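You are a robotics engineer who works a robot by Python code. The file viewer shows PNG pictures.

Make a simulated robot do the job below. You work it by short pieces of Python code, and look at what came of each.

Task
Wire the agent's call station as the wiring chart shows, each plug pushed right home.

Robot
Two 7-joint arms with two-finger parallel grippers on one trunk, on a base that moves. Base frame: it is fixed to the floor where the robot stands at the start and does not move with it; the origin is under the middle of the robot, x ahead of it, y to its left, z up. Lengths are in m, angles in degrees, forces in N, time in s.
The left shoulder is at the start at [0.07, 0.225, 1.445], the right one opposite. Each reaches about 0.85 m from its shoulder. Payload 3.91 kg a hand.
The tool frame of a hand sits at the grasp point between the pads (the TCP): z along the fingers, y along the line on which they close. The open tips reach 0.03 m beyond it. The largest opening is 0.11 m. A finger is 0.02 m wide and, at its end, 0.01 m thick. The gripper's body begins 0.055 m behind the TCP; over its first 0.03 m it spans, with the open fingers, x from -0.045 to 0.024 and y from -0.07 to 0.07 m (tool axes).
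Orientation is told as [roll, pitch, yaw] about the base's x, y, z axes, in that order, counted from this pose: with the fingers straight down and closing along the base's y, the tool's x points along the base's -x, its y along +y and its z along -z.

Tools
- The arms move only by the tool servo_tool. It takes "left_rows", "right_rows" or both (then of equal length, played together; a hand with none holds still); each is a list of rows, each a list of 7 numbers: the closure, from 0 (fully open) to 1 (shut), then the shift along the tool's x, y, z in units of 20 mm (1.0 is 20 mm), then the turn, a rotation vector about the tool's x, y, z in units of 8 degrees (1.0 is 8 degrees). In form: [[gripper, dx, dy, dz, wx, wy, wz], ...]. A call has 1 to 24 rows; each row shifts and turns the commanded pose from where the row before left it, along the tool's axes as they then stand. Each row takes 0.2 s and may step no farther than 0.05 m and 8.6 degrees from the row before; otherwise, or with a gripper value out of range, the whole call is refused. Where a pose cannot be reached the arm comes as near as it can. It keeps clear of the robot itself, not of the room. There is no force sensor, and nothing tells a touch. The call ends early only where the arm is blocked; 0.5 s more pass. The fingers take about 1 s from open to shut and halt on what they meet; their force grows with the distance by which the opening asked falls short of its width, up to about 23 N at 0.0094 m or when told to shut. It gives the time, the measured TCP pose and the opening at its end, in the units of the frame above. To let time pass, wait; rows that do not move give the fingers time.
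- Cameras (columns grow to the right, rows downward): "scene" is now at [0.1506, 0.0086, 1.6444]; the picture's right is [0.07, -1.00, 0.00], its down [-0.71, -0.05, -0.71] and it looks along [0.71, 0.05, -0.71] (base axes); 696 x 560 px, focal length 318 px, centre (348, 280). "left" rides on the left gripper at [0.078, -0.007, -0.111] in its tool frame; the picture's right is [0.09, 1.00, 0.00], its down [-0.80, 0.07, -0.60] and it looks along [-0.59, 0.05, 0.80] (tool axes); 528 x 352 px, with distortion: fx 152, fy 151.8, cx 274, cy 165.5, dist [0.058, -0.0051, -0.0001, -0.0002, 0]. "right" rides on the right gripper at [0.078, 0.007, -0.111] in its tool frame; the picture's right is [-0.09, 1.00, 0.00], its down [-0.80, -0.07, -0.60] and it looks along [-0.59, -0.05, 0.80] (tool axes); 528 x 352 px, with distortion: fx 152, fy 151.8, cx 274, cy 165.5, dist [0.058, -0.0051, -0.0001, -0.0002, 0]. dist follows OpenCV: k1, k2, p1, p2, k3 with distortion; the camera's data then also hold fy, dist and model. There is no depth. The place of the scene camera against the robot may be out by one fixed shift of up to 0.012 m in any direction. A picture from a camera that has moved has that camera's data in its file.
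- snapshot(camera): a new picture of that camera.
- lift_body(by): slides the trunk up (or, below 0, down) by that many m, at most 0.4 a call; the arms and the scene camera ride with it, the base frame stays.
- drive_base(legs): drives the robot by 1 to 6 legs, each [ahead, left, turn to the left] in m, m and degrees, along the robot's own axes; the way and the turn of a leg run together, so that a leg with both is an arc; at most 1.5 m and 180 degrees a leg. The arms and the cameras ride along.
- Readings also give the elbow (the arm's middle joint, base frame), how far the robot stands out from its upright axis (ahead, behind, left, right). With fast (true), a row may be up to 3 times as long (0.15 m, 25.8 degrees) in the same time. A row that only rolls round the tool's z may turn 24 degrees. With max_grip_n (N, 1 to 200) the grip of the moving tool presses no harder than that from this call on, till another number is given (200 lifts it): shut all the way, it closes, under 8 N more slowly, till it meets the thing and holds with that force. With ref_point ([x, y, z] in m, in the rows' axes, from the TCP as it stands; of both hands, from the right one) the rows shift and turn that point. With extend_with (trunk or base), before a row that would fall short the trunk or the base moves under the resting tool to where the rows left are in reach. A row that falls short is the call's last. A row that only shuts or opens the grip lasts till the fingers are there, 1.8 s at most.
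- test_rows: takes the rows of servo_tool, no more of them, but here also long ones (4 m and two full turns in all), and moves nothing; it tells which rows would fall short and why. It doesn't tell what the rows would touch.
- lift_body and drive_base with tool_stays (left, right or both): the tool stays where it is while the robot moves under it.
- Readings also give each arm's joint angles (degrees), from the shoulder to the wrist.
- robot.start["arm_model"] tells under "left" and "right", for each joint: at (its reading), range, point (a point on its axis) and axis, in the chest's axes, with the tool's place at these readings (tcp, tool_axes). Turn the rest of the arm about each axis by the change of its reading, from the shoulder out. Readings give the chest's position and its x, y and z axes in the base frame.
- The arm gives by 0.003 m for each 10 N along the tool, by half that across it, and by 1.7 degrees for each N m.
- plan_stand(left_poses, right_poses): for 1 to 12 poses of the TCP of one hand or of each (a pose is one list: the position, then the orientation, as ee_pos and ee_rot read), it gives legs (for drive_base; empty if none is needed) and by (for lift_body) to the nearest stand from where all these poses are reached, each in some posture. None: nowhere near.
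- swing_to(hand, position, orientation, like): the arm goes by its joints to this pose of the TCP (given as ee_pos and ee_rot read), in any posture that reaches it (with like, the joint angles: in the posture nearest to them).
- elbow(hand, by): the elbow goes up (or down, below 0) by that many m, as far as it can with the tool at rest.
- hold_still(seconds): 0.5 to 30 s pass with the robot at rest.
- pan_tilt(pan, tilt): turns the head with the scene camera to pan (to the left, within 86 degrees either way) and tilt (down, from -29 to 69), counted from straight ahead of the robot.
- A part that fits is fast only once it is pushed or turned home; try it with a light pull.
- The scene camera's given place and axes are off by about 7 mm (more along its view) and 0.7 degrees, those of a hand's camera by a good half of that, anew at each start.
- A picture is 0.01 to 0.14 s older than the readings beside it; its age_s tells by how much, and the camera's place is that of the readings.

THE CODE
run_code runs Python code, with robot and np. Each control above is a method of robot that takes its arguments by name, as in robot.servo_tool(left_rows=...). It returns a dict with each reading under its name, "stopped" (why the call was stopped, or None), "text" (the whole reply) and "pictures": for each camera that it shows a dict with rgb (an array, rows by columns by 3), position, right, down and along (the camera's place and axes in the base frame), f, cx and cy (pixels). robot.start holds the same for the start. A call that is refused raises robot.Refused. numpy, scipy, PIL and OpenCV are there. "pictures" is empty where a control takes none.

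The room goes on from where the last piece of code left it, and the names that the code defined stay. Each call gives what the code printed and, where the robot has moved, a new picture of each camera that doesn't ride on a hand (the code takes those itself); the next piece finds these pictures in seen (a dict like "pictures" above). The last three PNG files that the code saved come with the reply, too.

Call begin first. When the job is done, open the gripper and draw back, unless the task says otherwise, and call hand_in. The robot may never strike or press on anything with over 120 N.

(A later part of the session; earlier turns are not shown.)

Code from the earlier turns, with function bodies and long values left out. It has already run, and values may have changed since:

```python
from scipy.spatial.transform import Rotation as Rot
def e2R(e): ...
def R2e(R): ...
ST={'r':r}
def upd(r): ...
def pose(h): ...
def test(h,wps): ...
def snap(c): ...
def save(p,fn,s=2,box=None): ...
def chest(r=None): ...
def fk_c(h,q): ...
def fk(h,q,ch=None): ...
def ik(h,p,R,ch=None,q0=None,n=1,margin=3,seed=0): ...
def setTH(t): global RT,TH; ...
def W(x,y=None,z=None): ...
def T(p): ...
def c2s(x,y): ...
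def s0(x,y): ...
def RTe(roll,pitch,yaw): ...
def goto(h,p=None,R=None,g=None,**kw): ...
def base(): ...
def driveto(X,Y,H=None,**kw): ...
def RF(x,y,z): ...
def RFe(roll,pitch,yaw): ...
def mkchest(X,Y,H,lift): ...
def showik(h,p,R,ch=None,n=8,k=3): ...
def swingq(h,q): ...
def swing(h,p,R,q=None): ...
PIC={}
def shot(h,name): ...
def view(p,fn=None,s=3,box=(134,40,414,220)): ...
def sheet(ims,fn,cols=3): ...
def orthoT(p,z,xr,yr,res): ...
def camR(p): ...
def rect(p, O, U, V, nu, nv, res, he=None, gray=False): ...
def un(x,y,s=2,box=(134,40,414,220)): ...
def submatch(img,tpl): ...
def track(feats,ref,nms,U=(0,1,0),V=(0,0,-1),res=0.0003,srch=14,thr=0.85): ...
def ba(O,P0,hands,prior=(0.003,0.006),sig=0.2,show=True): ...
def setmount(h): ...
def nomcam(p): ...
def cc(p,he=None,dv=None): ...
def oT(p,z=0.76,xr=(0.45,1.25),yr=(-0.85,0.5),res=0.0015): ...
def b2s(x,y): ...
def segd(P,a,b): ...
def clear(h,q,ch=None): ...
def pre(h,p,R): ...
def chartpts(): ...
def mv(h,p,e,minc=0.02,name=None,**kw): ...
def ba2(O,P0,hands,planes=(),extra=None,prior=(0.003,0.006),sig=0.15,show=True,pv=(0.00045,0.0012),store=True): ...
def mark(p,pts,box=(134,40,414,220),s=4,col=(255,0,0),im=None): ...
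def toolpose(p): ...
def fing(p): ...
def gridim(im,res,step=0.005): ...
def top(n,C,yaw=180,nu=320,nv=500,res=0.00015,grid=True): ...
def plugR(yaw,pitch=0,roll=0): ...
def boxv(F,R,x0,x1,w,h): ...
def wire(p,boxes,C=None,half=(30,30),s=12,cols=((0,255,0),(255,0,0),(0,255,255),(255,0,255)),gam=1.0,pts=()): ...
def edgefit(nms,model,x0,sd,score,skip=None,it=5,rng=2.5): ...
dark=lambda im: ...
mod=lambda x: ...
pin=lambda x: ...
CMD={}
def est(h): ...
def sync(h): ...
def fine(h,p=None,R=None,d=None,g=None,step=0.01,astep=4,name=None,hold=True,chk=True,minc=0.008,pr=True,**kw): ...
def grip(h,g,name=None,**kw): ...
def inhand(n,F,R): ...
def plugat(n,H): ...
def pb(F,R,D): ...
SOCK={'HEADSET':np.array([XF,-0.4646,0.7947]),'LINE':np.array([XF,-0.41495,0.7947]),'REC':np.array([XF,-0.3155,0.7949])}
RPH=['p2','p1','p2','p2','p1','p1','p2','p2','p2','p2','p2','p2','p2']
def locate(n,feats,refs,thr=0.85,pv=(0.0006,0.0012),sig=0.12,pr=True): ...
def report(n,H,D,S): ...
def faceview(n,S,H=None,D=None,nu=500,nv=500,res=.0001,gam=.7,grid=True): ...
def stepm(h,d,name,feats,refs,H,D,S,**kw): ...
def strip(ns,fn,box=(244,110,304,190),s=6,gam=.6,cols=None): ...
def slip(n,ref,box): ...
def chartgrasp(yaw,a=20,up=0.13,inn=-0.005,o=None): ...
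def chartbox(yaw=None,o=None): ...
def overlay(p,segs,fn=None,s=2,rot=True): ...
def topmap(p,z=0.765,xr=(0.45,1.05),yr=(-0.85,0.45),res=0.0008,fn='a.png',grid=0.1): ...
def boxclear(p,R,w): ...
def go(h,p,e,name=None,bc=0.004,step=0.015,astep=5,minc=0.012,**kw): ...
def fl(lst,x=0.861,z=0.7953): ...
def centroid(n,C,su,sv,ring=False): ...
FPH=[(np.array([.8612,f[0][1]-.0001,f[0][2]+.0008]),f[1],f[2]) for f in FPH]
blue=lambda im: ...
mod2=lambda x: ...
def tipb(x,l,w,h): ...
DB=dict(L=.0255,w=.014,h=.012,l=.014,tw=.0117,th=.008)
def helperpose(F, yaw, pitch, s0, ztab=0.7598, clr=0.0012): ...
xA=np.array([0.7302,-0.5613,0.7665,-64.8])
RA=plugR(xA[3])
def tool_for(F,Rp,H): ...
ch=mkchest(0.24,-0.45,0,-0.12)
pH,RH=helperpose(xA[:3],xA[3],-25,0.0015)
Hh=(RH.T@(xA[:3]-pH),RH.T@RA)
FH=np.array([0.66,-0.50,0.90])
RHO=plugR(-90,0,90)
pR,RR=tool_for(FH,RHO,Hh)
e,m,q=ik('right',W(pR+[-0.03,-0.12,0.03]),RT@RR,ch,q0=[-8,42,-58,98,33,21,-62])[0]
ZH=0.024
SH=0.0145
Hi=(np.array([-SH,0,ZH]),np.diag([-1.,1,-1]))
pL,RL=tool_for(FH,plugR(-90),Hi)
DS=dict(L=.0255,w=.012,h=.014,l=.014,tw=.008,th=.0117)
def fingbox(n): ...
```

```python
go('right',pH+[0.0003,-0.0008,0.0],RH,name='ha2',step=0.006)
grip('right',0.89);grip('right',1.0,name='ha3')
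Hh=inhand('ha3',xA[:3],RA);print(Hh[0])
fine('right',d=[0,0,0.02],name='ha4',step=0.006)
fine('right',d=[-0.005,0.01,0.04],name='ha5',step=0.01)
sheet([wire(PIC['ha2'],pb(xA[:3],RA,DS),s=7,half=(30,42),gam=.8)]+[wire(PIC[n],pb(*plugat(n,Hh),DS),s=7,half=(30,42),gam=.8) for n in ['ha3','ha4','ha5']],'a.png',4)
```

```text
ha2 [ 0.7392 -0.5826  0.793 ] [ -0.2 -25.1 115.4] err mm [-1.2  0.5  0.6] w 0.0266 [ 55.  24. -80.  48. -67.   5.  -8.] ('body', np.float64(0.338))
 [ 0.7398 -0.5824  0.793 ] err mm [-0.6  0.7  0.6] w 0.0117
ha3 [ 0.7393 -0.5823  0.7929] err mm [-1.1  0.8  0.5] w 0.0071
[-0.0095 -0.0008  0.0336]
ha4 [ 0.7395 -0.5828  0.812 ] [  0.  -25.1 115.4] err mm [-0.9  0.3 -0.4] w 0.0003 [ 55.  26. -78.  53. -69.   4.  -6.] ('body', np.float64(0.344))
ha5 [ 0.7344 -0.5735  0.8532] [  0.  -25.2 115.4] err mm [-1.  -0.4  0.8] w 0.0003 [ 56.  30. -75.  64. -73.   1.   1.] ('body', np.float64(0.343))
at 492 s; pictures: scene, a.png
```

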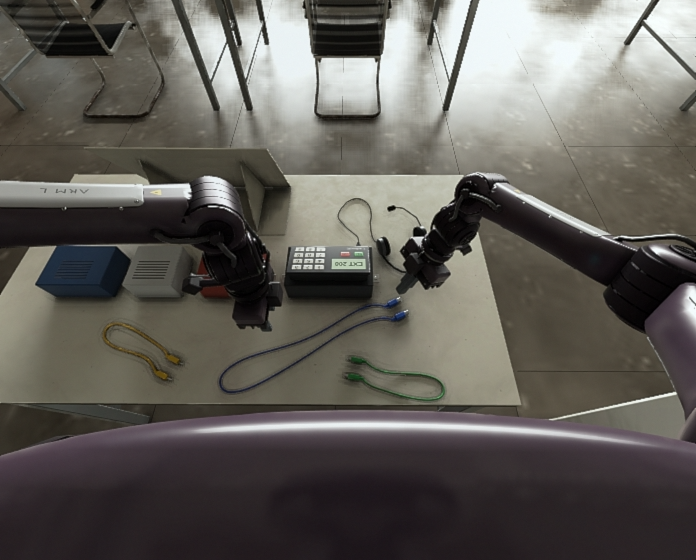

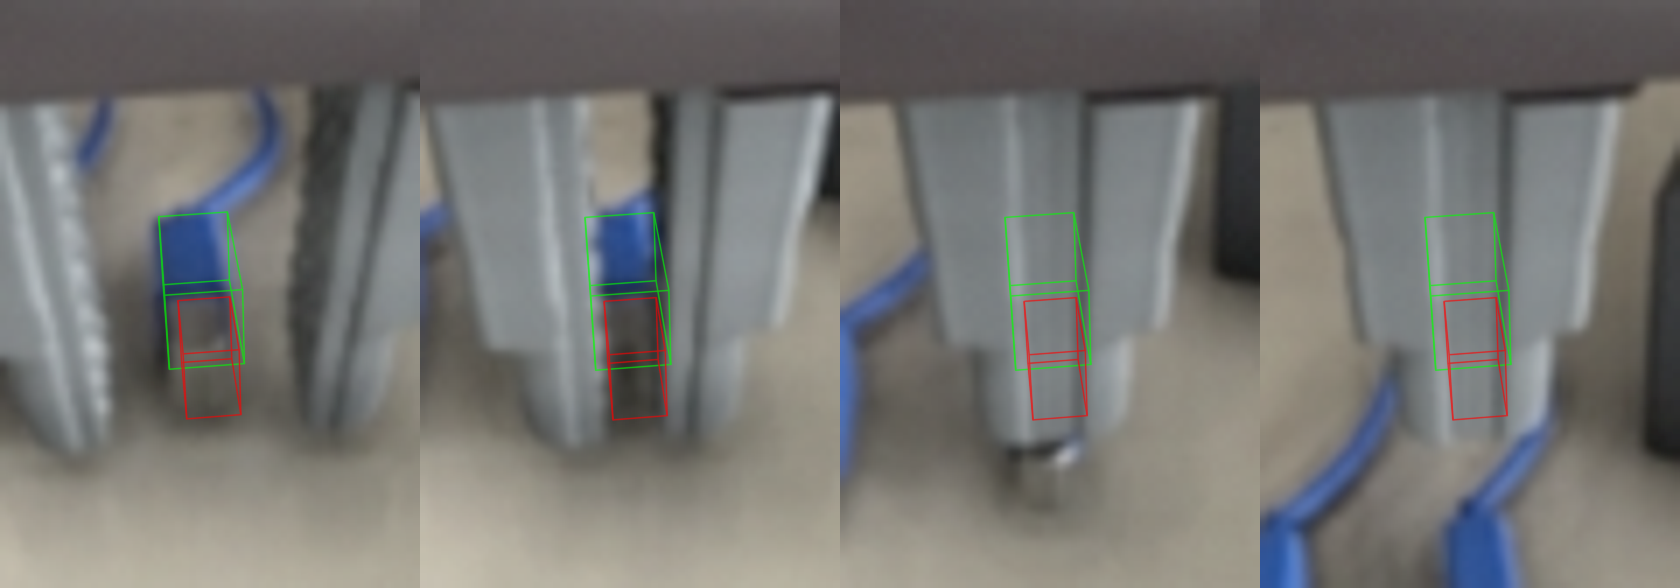

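```python
grip('right',0.74)
go('right',pH+[0,0,0.035],e2R([0,-20,115]),name='ha6')
go('right',pH+[-0.01,0,0.025],e2R([0,-10,135]),name='ha7')
go('right',pH+[-0.01,0.01,0.02],e2R([0,-5,110]),name='ha8')
ns=['ha6','ha7','ha8']
sheet([wire(PIC[n],pb(xA[:3],RA,DS),s=8,half=(36,42),gam=.8) for n in ns],'a.png',3)
```

```text
[ 0.7347 -0.5735  0.8534] err mm [-0.7 -0.3  1. ] w 0.0291
ha6 [ 0.7386 -0.5837  0.8266] [ -0.  -20.1 114.9] err mm [-1.5 -1.3 -0.8] w 0.0291 [ 56.  28. -78.  61. -70.  -3.   0.] ('body', np.float64(0.347))
ha7 [ 0.7295 -0.5818  0.8175] [  0.1 -10.3 134.6] err mm [-0.6  0.5  0.1] w 0.0291 [ 59.  25. -86.  63. -70. -10. -11.] ('body', np.float64(0.329))
ha8 [ 0.7287 -0.5719  0.8119] [  0.1  -5.3 109.9] err mm [-1.4  0.4 -0.5] w 0.0291 [ 55.  26. -81.  68. -68. -20.  14.] ('body', np.float64(0.328))
at 499 s; pictures: scene, a.png
```

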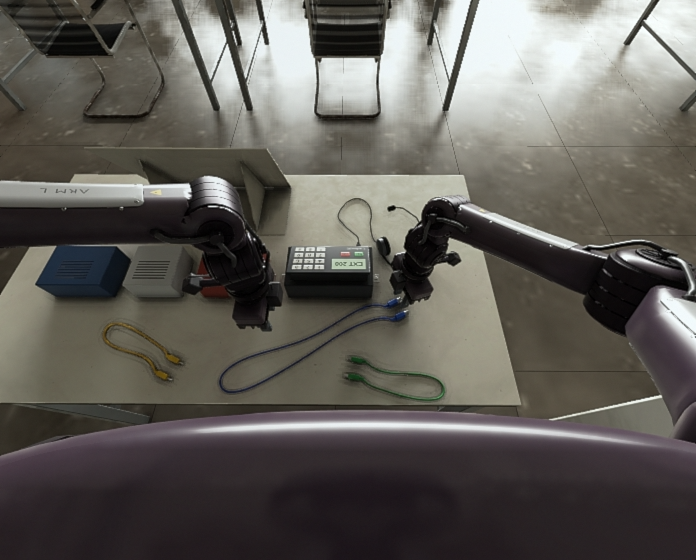

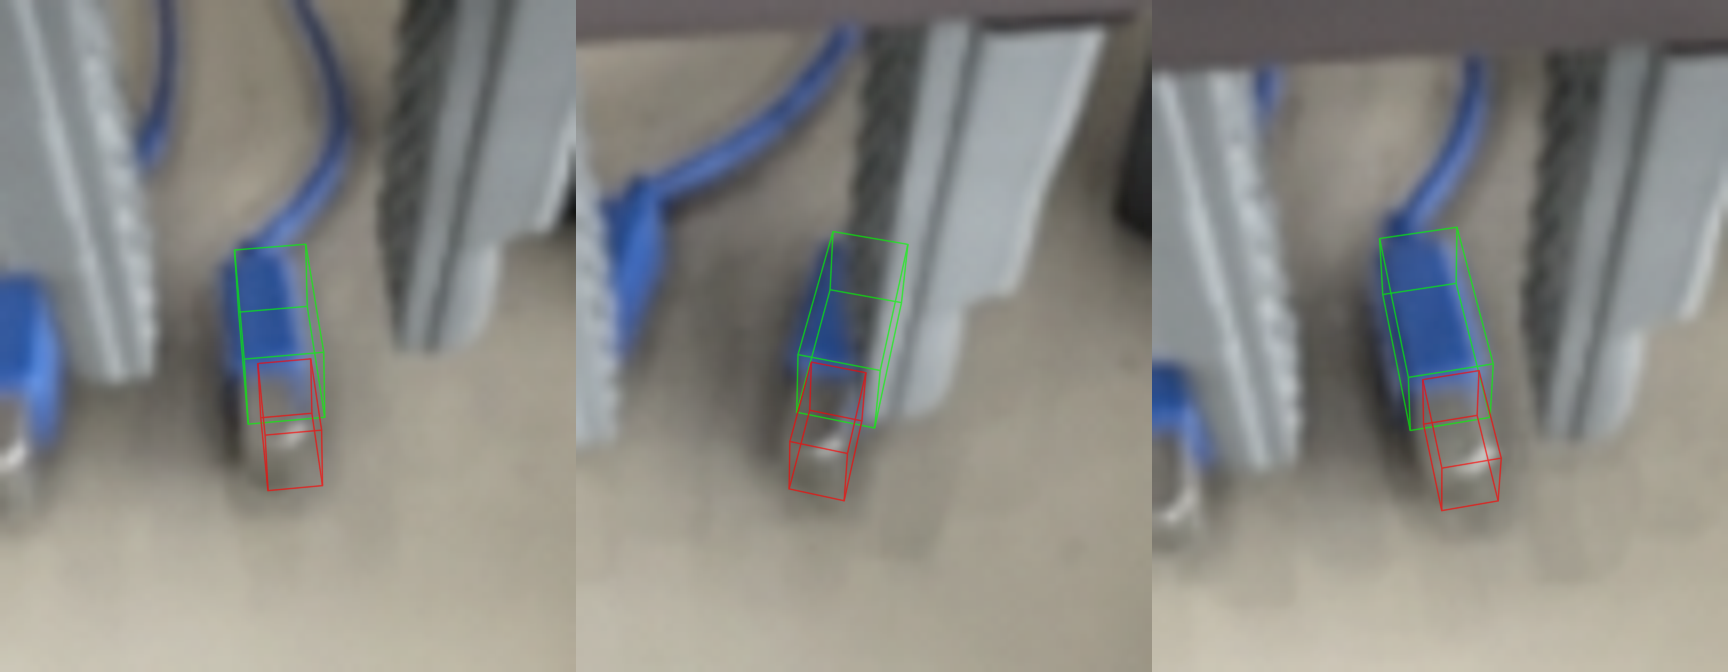

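```python
xA=np.array([0.7295,-0.5623,0.7665,-64.8]);RA=plugR(xA[3])
pH,RH=helperpose(xA[:3],xA[3],-18,-0.0115,clr=0.0008);print(pH)
go('right',pH+[0.0008,0,0.02],RH)
go('right',pH+[0.0008,0,0.0],RH,name='ha2',step=0.006)
grip('right',0.855);grip('right',1.0,name='ha3')
Hh=inhand('ha3',xA[:3],RA);print(Hh[0])
fine('right',d=[0,0,0.015],name='ha4',step=0.004)
if ST['r']['right_gripper_width']>0.008: fine('right',d=[-0.005,0.01,0.04],name='ha5',step=0.008)
sheet([wire(PIC['ha2'],pb(xA[:3],RA,DS),s=7,half=(30,42),gam=.8)]+[wire(PIC[n],pb(*plugat(n,Hh),DS),s=7,half=(30,42),gam=.8) for n in ['ha3','ha4','ha5']],'a.png',4)
```

```text
[ 0.7326 -0.5689  0.7922]
 [ 0.7315 -0.5686  0.8121] [ -0.1 -17.9 115.3] err mm [-1.9  0.3 -0.2] w 0.0291 [ 55.  27. -79.  61. -68.  -6.   1.] ('body', np.float64(0.331))
ha2 [ 0.7318 -0.5672  0.7938] [ -0.  -18.  115.3] err mm [-1.6  1.7  1.6] w 0.0291 [ 54.  24. -80.  56. -66.  -6.  -1.] ('body', np.float64(0.323))
 [ 0.7317 -0.5674  0.792 ] err mm [-1.7  1.5 -0.2] w 0.0163
ha3 [ 0.732  -0.567   0.7921] err mm [-1.4  1.9 -0.2] w 0.0109
[0.0028 0.0002 0.026 ]
ha4 [ 0.7309 -0.5677  0.8069] [ -0.  -17.9 115.2] err mm [-2.5  1.2 -0.3] w 0.0109 [ 54.  26. -79.  60. -67.  -6.   1.] ('body', np.float64(0.328))
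ha5 [ 0.727  -0.5584  0.8484] [  0.  -18.  115.2] err mm [-1.4  0.5  1.2] w 0.0109 [ 56.  29. -76.  69. -72.  -8.   7.] ('body', np.float64(0.328))
at 509 s; pictures: scene, a.png
```

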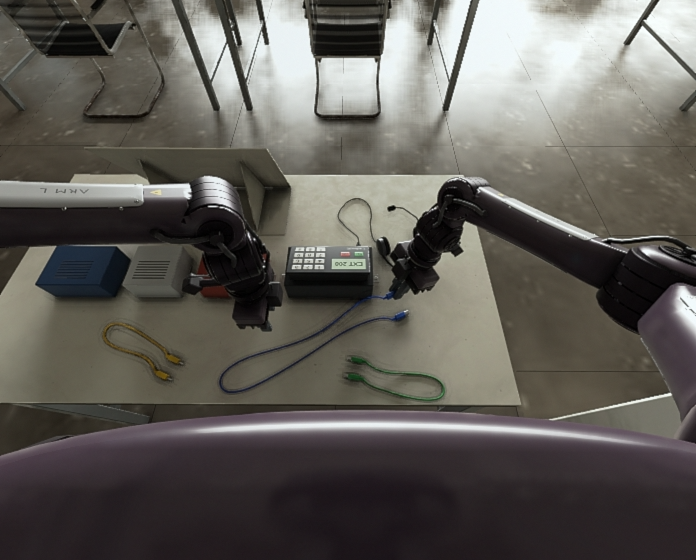

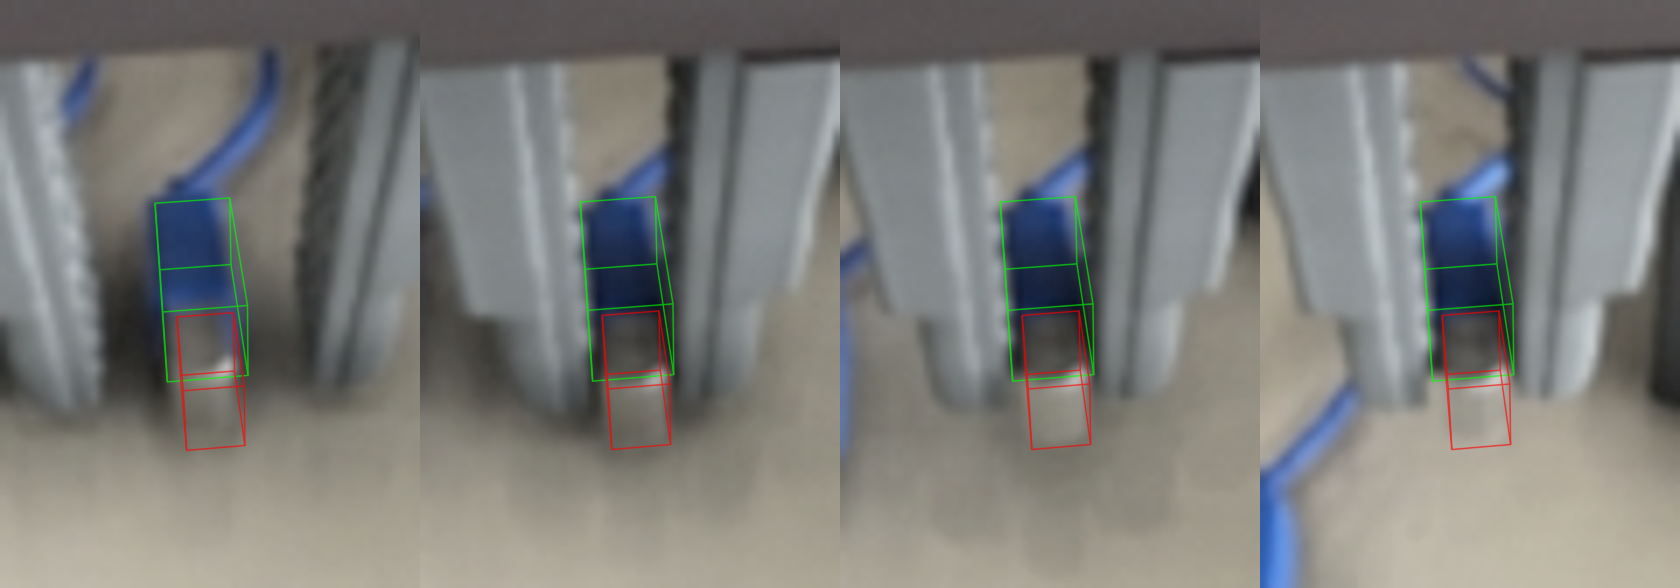

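```python
Hh=(np.array([0.0028,0.0,0.026]),RH.T@RA)
pR,RR=tool_for(FH,RHO,Hh)
go('right',[0.70,-0.55,0.89],RH,step=0.012)
go('right',pR,RR,step=0.012,astep=5,name='ha6')
SH=0.0225;ZH=0.0245
Hi=(np.array([-SH,0,ZH]),np.diag([-1.,1,-1]))
pL,RL=tool_for(FH,plugR(-90),Hi)
go('left',pL+[0,0.06,0.04],RL,step=0.025,name='hb0')
go('left',pL+[0.02,0.03,0.035],(0,0,-75),name='hb1')
go('left',pL+[0,0.005,0.028],RL,name='hb2')
Fw,Rw=plugat('ha6',Hh);print(Fw,Rw[:,0])
sheet([wire(PIC[n],pb(Fw,Rw,DS),s=8,half=(36,42),gam=.8) for n in ['hb0','hb1','hb2']],'a.png',3)
wire(PIC['ha6'],pb(Fw,Rw,DS),s=7,half=(60,42),gam=.8).save('b.png')
```

```text
[ 0.6978 -0.549   0.8909] [  0.1 -18.  115.2] err mm [-2.2  1.   0.9] w 0.0109 [ 58.  34. -77.  83. -75.  -8.  17.] ('body', np.float64(0.332))
ha6 [ 0.6332 -0.5049  0.9002] [-89.9   0.1 107.9] err mm [-1.2  0.5  0.2] w 0.0109 [ 14.  32. -96.  91.  74.  -2. -56.] ('fing', np.float64(0.388))
hb0 [ 0.6564 -0.4171  0.9658] [ -0.2  -0.2 -89.9] err mm [-3.6  0.4  1.3] w 0.0331 [  90.   18. -108.  100.  -72.   -3.   81.] ('body', np.float64(0.286))
hb1 [ 0.6803 -0.4464  0.9611] [ -0.1   0.  -74.9] err mm [0.3 1.1 1.6] w 0.0331 [  88.   12. -106.   90.  -74.   -2.   93.] ('body', np.float64(0.276))
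hb2 [ 0.6602 -0.4725  0.9533] [ -0.    0.1 -89.9] err mm [ 0.2 -0.   0.8] w 0.0331 [  89.    7. -108.   91.  -71.   -2.   84.] ('body', np.float64(0.318))
[ 0.6588 -0.4996  0.9001] [-0.0021 -1.      0.0028]
at 522 s; pictures: scene, a.png, b.png
```

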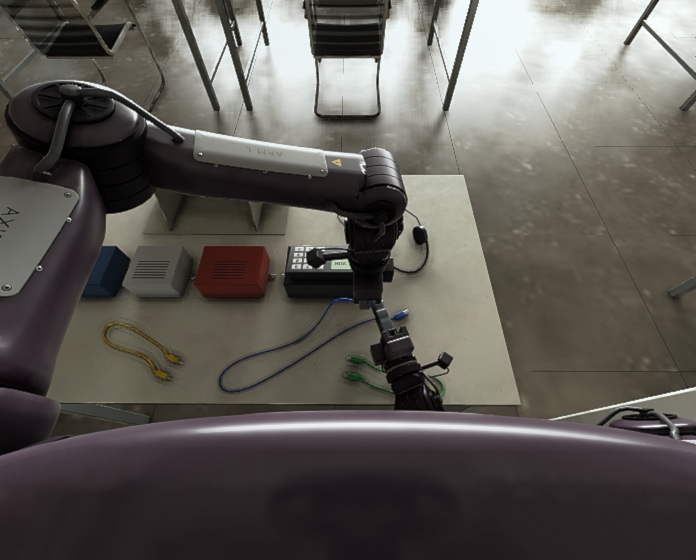

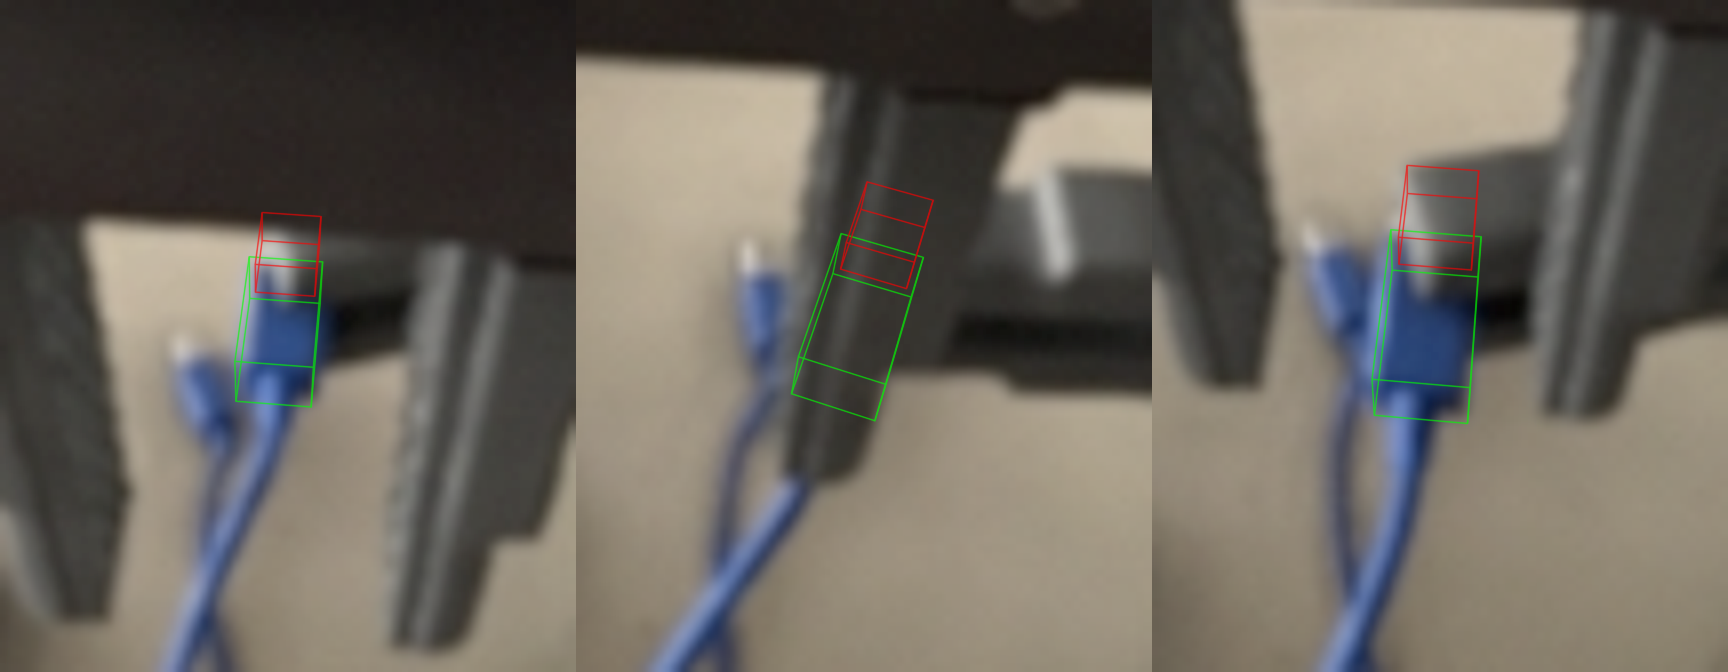

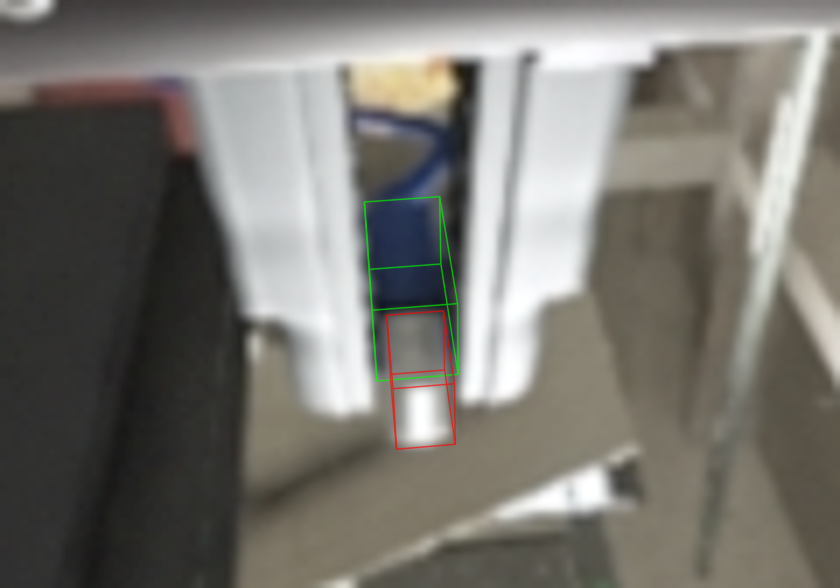

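```python
pL,RL=tool_for(Fw,plugR(-90),Hi);print(pL)
go('left',pL+[0,0.002,0.012],RL,step=0.005,name='hb3')
go('left',pL+[0,0.0003,0.0],RL,step=0.004,name='hb4')
shot('right','ha7');Fw,Rw=plugat('ha7',Hh);print(Fw)
sheet([wire(PIC[n],pb(Fw,Rw,DS),s=8,half=(36,42),gam=.7) for n in ['hb3','hb4','ha7']],'a.png',3)
```

```text
[ 0.6588 -0.4771  0.9246]
hb3 [ 0.6584 -0.4747  0.9368] [ -0.    0.1 -89.9] err mm [-0.4  0.4  0.2] w 0.0331 [  87.    6. -110.   89.  -70.   -3.   83.] ('body', np.float64(0.319))
hb4 [ 0.6598 -0.4756  0.925 ] [  0.    0.1 -89.9] err mm [1.1 1.2 0.4] w 0.0331 [  86.    6. -110.   88.  -69.   -3.   82.] ('body', np.float64(0.32))
[ 0.66   -0.501   0.9005]
at 525 s; pictures: scene, a.png
```

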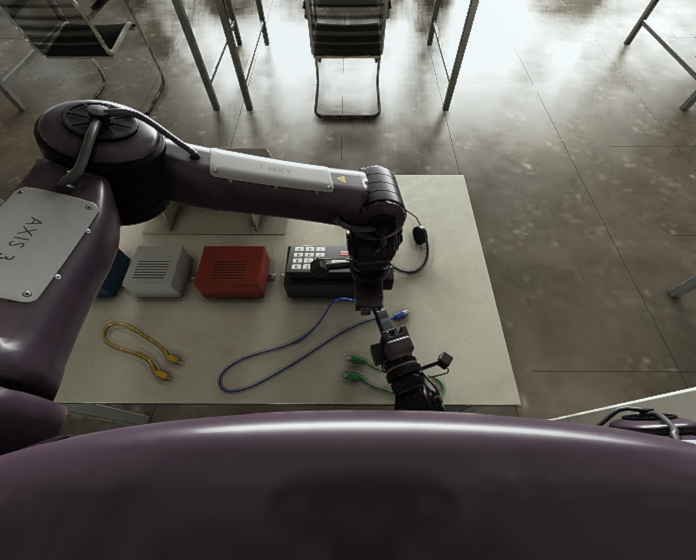

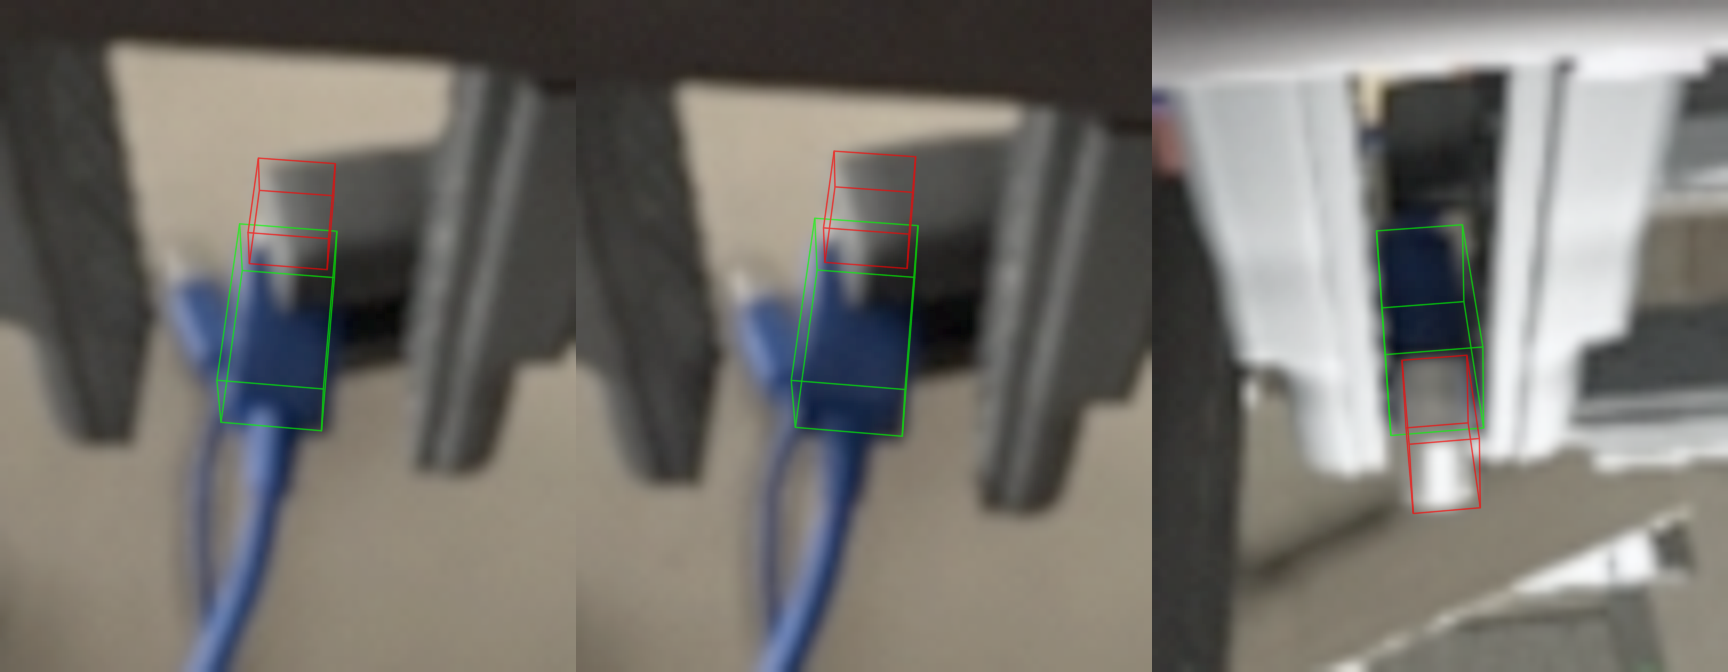

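```python
fine('left',d=[-0.0004,-0.002,0],name='hb5',step=0.002)
grip('left',0.83);grip('left',1.0,name='hb6');shot('right','ha8')
assert ST['r']['left_gripper_width']>0.011
grip('right',0.72,name='ha9')
p,R=CMD['right']
fine('right',p-R[:,2]*0.025,step=0.008,name='ha10');shot('left','hb7')
Hi=inhand('hb6',*plugat('ha8',Hh));print(Hi)
Hi=(Hi[0],np.diag([-1.,1,-1]))
sheet([wire(PIC[n],pb(*plugat('hb7',Hi),DB),s=8,half=(36,42),gam=.7) for n in ['hb7','ha9','ha10']],'a.png',3)
print(ST['r']['left_gripper_width'])
```

```text
hb5 [ 0.658  -0.4786  0.926 ] [ -0.    0.1 -89.9] err mm [-0.4  0.2  1.4] w 0.0331 [  86.    6. -110.   88.  -69.   -3.   82.] ('body', np.float64(0.321))
 [ 0.658  -0.4775  0.9259] err mm [-0.4  1.3  1.2] w 0.0189
hb6 [ 0.6588 -0.4779  0.9248] err mm [0.4 0.9 0.2] w 0.0142
ha9 [ 0.633  -0.5046  0.9008] err mm [-1.4  0.8  0.8] w 0.031
ha10 [ 0.6097 -0.5128  0.901 ] [-89.9  -0.  107.9] err mm [-1.   0.3  1. ] w 0.031 [  6.  34. -90.  94.  72.   4. -60.] ('fing', np.float64(0.411))
(array([-0.0229,  0.0013,  0.0241]), array([[-1.    ,  0.0062,  0.0044],
       [-0.0045, -0.0023, -1.    ],
       [-0.0062, -1.    ,  0.0024]]))
0.0142
at 533 s; pictures: scene, a.png
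```

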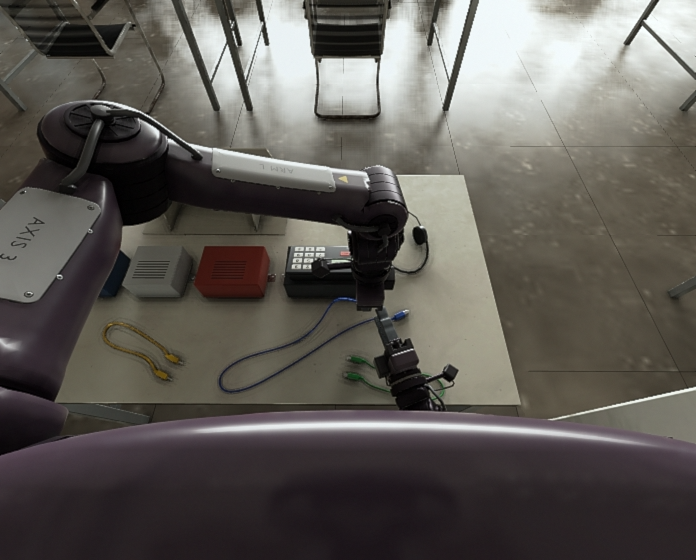

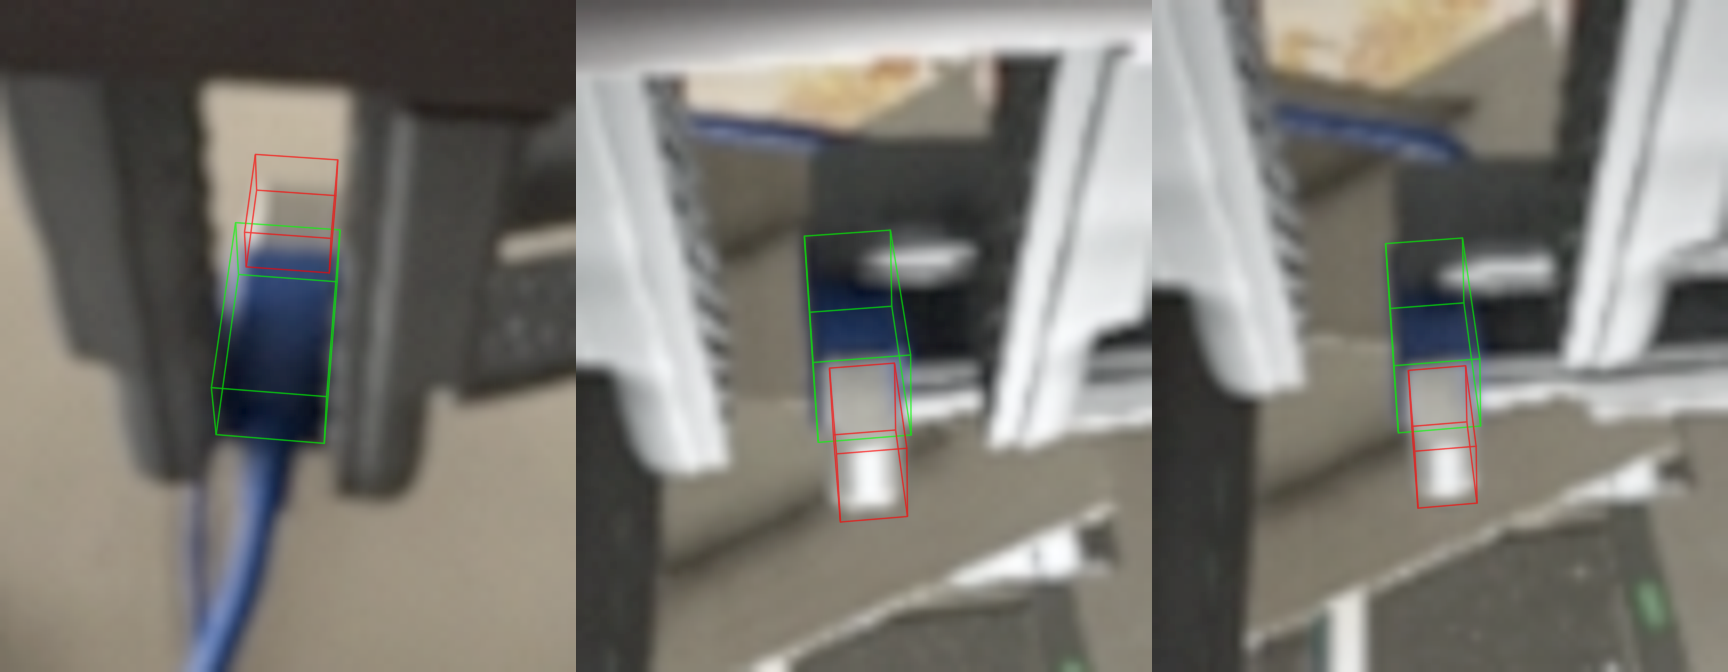

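```python
Hi=(np.array([-0.0222,0.0005,0.0241]),np.diag([-1.,1,-1]));DB=dict(L=.0245,w=.015,h=.012,l=.014,tw=.0117,th=.008)
Fw,Rw=plugat('hb7',Hi)
Rz=lambda a:Rot.from_euler('z',a,degrees=True).as_matrix()
p,R=CMD['right'];R2=Rz(-33)@R
fine('right',p-R[:,2]*0.03,step=0.015,g=0.3)
fine('right',Fw-R2@[0.035,0,0.07],R2,step=0.012,name='hs0');shot('left','hb8')
Fw,Rw=plugat('hb8',Hi)
fb=fingbox('hb8')
sheet([wire(PIC['hs0'],pb(Fw,Rw,DB)+fb[1:],s=14,half=(36,36),gam=.7),wire(PIC['hs0'],[],C=Fw+Rw@[-.012,0,0],s=14,half=(36,36),gam=.7)],'a.png',2)
```

```text
[ 0.5802 -0.5227  0.8994] [-90.   -0.1 108. ] err mm [-1.9 -0.4 -0.6] w 0.0766 [ -2.  36. -84.  96.  70.  10. -62.] ('fing', np.float64(0.438))
  !! right hand out of reach, approached as far as the arm can: row 9 (row 9: the arm would meet the robot's body; short by 0.003 m and 1.0 degrees)
hs0 [ 0.5989 -0.45    0.9005] [-90.2  -0.1  76.3] err mm [-1.8 -2.1 -0.5] w 0.0766 [-15.  -6. -61.  73.  80.  21. -75.] ('fing', np.float64(0.393))
at 538 s; pictures: scene
```

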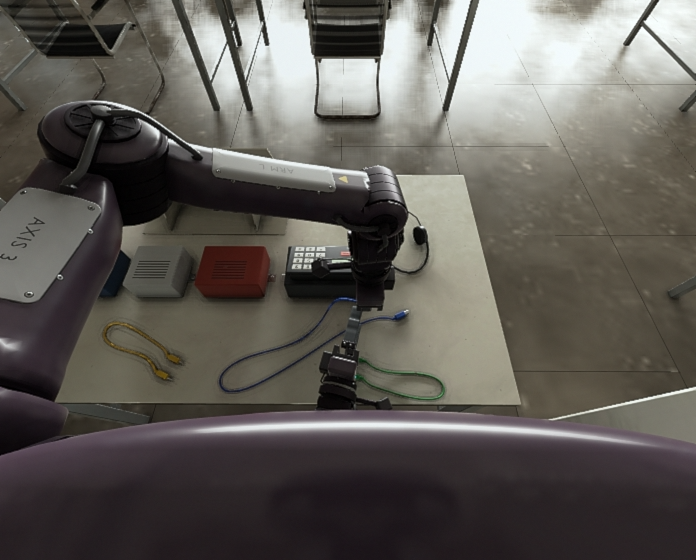

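```python
sync('right')
sheet([wire(PIC['hs0'],pb(Fw,Rw,DB)+fb[1:],s=12,half=(36,36),gam=.7),wire(PIC['hs0'],[],C=Fw+Rw@[-.012,0,0],s=12,half=(36,36),gam=.7)],'a.png',2)
```

```text
at 538 s; pictures: a.png
```

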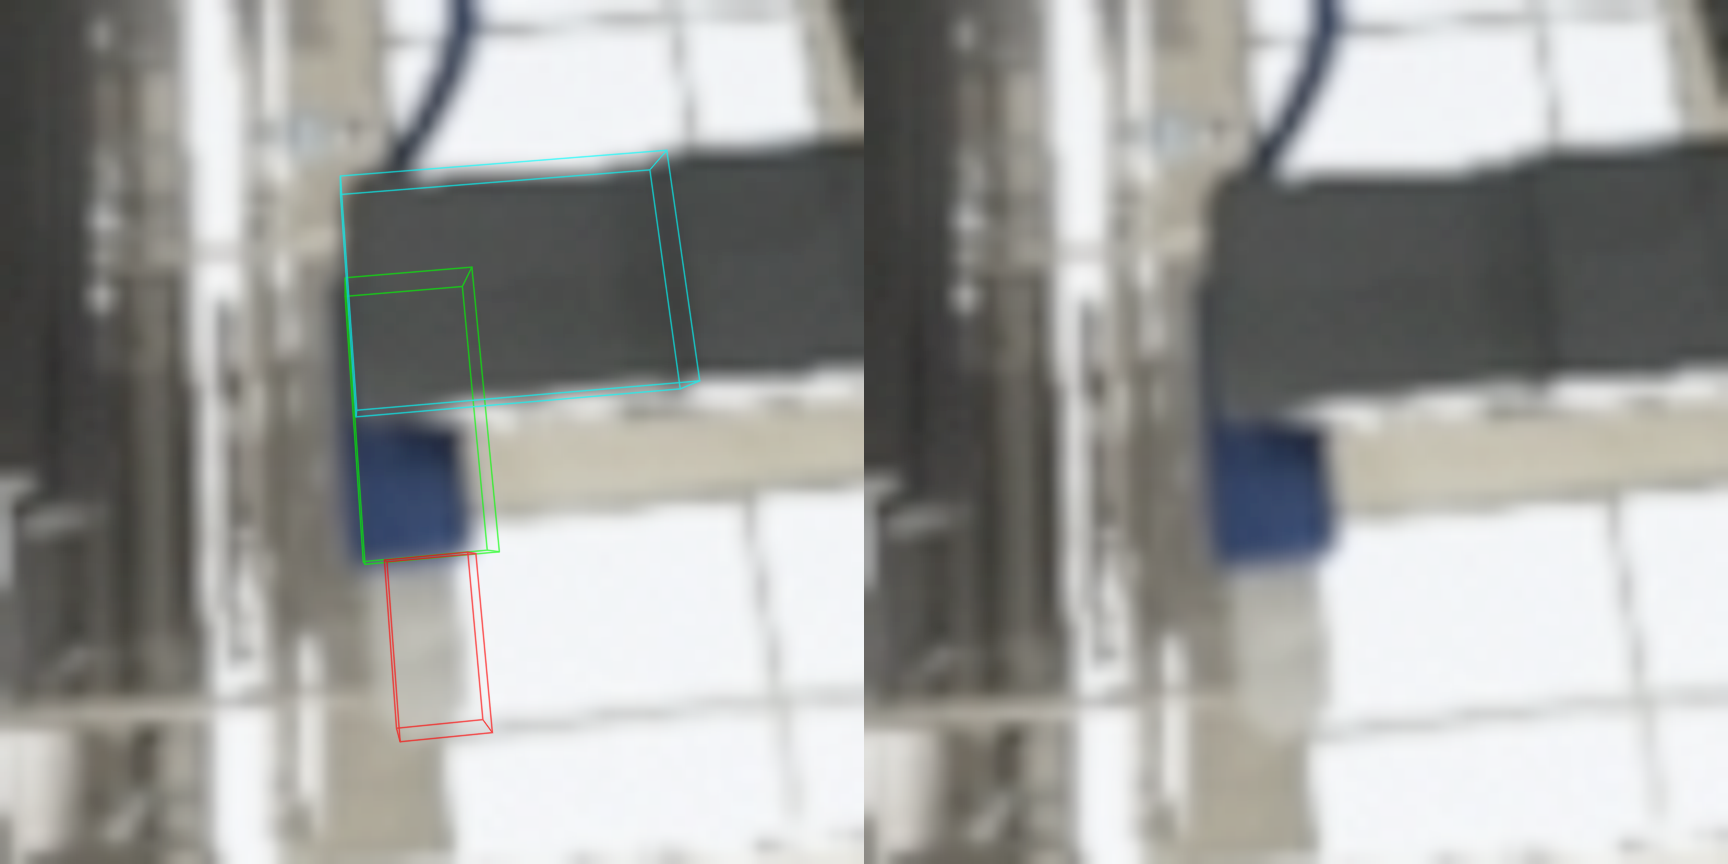

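```python
Hi=(np.array([-0.0226,0.0005,0.0258]),np.diag([-1.,1,-1]))
fine('right',pR+[-0.03,-0.06,0.0],RR,step=0.02,name='hs1')
upd(robot.hold_still(seconds=3));shot('left','hb9');shot('right','hs2')
sheet([wire(PIC[n],pb(*plugat(n,Hi),DB),s=8,half=(24,36),gam=.7) for n in ['hb6','hb7','hb8','hb9']],'a.png',4)
Fw,Rw=plugat('hb9',Hi)
sheet([wire(PIC[n],pb(Fw,Rw,DB)+fingbox('hb9')[1:],s=10,half=(30,30),gam=.7) for n in ['ha10','hs0','hs2']],'b.png',3)
```

```text
hs1 [ 0.6044 -0.5669  0.9   ] [-89.6  -0.3 108.2] err mm [ 0.  -1.6 -0. ] w 0.0766 [-19.  38. -57. 101.  50.  19. -65.] ('fing', np.float64(0.447))
at 544 s; pictures: scene, a.png, b.png
```

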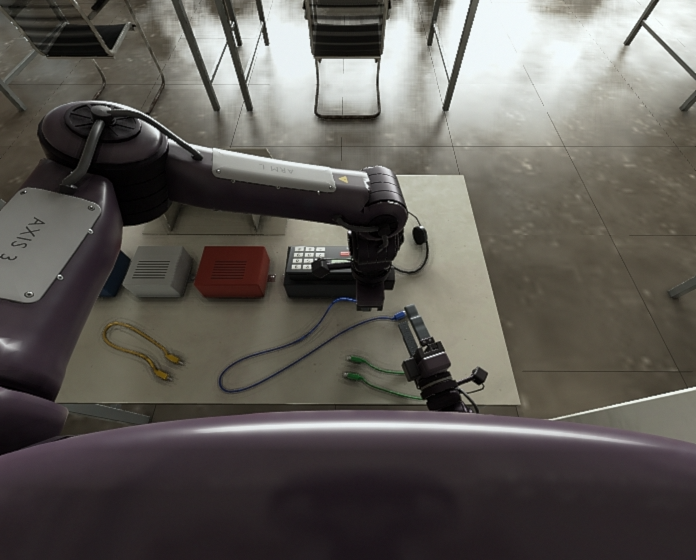

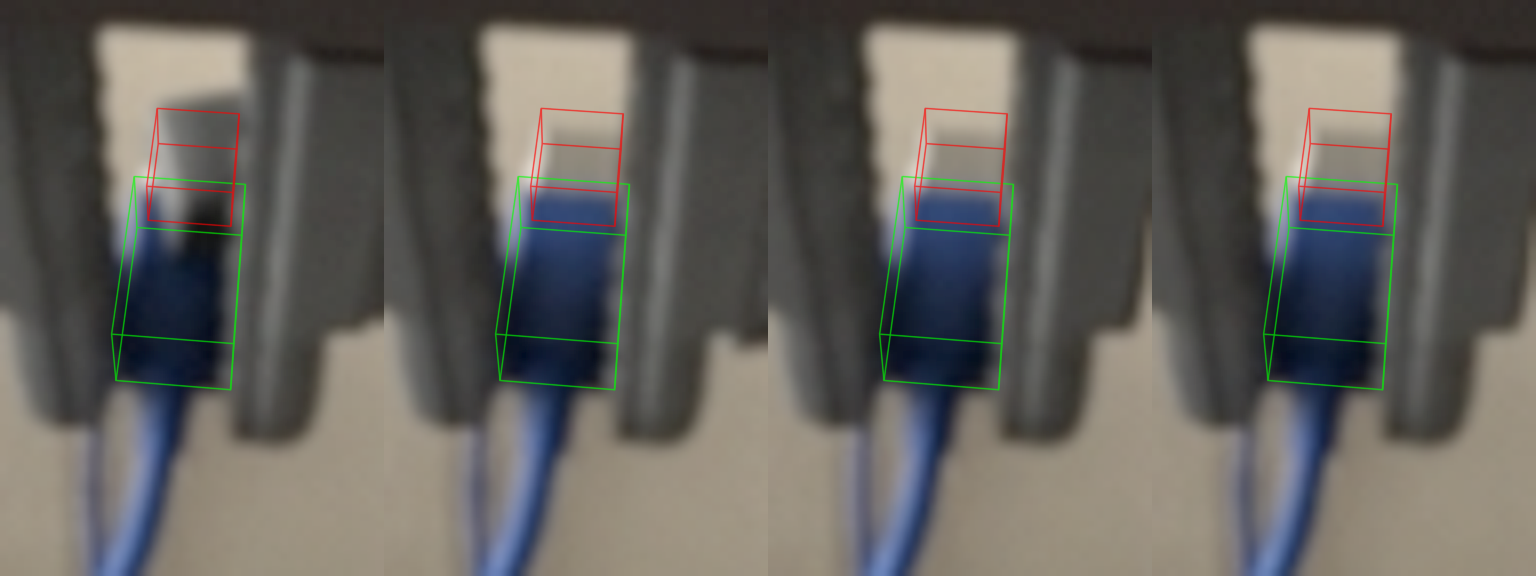

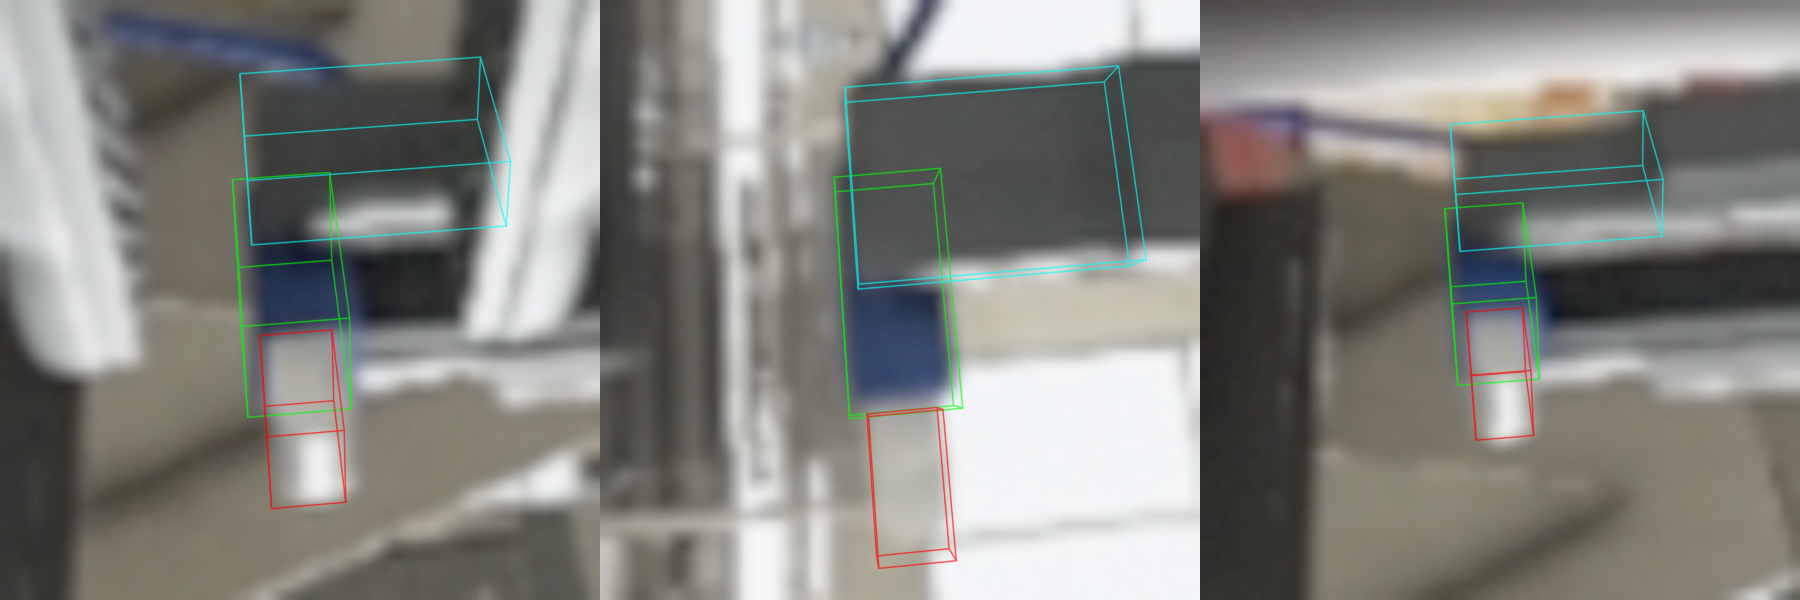

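```python
Hi=(np.array([-0.0217,0.0005,0.0255]),np.diag([-1.,1,-1]));DB['l']=.0135
fine('right',pR+[-0.05,-0.16,0.04],RR,step=0.025)
go('left',[0.72,-0.45,0.935],(0,0,-120),step=0.012,astep=4)
driveto(0.26,-0.53,-25,tool_stays='left')
sync('left');sync('right');print(CMD['left'][0],CMD['right'][0])
r=upd(robot.pan_tilt(pan=30,tilt=55))
go('left',[0.80,-0.43,0.935],(0,5,-160),step=0.012,astep=4)
go('left',[0.905,-0.415,0.91],(0,5,-180),step=0.012,astep=4,name='j0')
view(PIC['j0'],'a.png',s=3,box=(64,0,464,200));
```

```text
[ 0.5827 -0.6653  0.9393] [-89.7  -0.3 108.3] err mm [-1.7  0.  -0.7] w 0.0766 [-28.  56. -50. 111.  55.  20. -54.] ('fing', np.float64(0.541))
 [ 0.7207 -0.4495  0.9363] [  -0.    -0.2 -119.9] err mm [0.7 0.5 1.3] w 0.0142 [  93.    6. -118.   80.  -63.    7.   46.] ('cam', np.float64(0.242))
base [  0.2594  -0.5257 -24.5   ]
[ 0.7193 -0.4464  0.937 ] [ 0.4825 -0.866   0.94  ]
 [ 0.8005 -0.4303  0.9341] [   0.1    5.1 -159.8] err mm [ 0.5 -0.3 -0.9] w 0.0142 [  98.   57. -124.  103.  -62.   -7.   -1.] ('cam', np.float64(0.175))
j0 [ 0.9045 -0.4154  0.9081] [   0.1    5.  -179.9] err mm [-0.5 -0.4 -1.9] w 0.0142 [  91.   49. -123.   76.  -56.    4.  -36.] ('body', np.float64(0.108))
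at 562 s; pictures: scene, a.png
```

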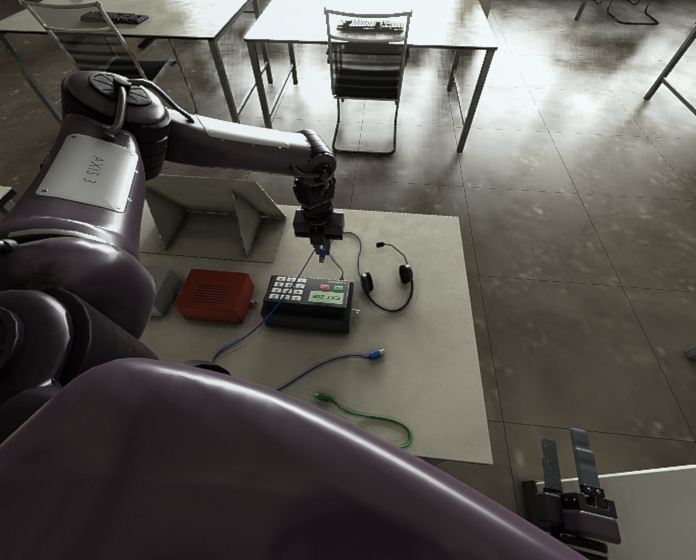

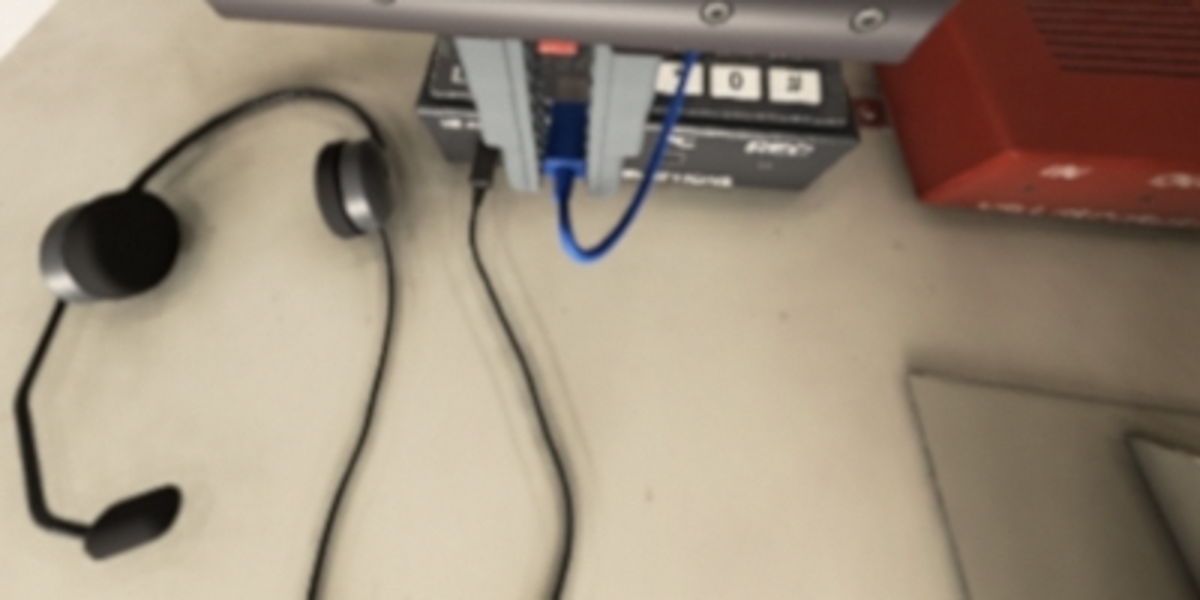

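```python
S=SOCK['LINE']
p,R=tool_for(S+[DB['l']+0.008,0,0],plugR(180),Hi)
go('left',p+[0.006,0,0.04],R,step=0.012)
go('left',p,R,step=0.008,name='j1')
locate('j1',FPH,RPH);e=report('j1',Hi,DB,S)*1000
sheet([wire(PIC['j1'],pb(*plugat('j1',Hi),DB),s=8,half=(100,45),gam=.7,pts=[S]),wire(PIC['j1'],[],C=plugat('j1',Hi)[0]+[.012,0,0],s=8,half=(100,45),gam=.7)],'a.png',1)
```

```text
[ 0.9104 -0.4158  0.8589] [  -0.1   -0.1 -179.9] err mm [-0.  -1.2 -2.1] w 0.0142 [  84.   41. -123.   62.  -54.   12.  -39.] ('body', np.float64(0.113))
j1 [ 0.9065 -0.4162  0.8191] [  -0.1   -0.1 -179.9] err mm [ 2.1 -1.6 -1.9] w 0.0142 [  78.   38. -123.   57.  -50.   12.  -39.] ('wr', np.float64(0.128))
j1 feats [1, 2, 11, 12] rms 0.2 dv [-0.3  1.   0.9 -0.5  0.5 -0.6]
j1 tip-sock mm [ 8.54 -1.49 -1.9 ] front-sock [22.04 -1.45 -1.93] axis [-1.    -0.003  0.002]
at 566 s; pictures: scene, a.png
```

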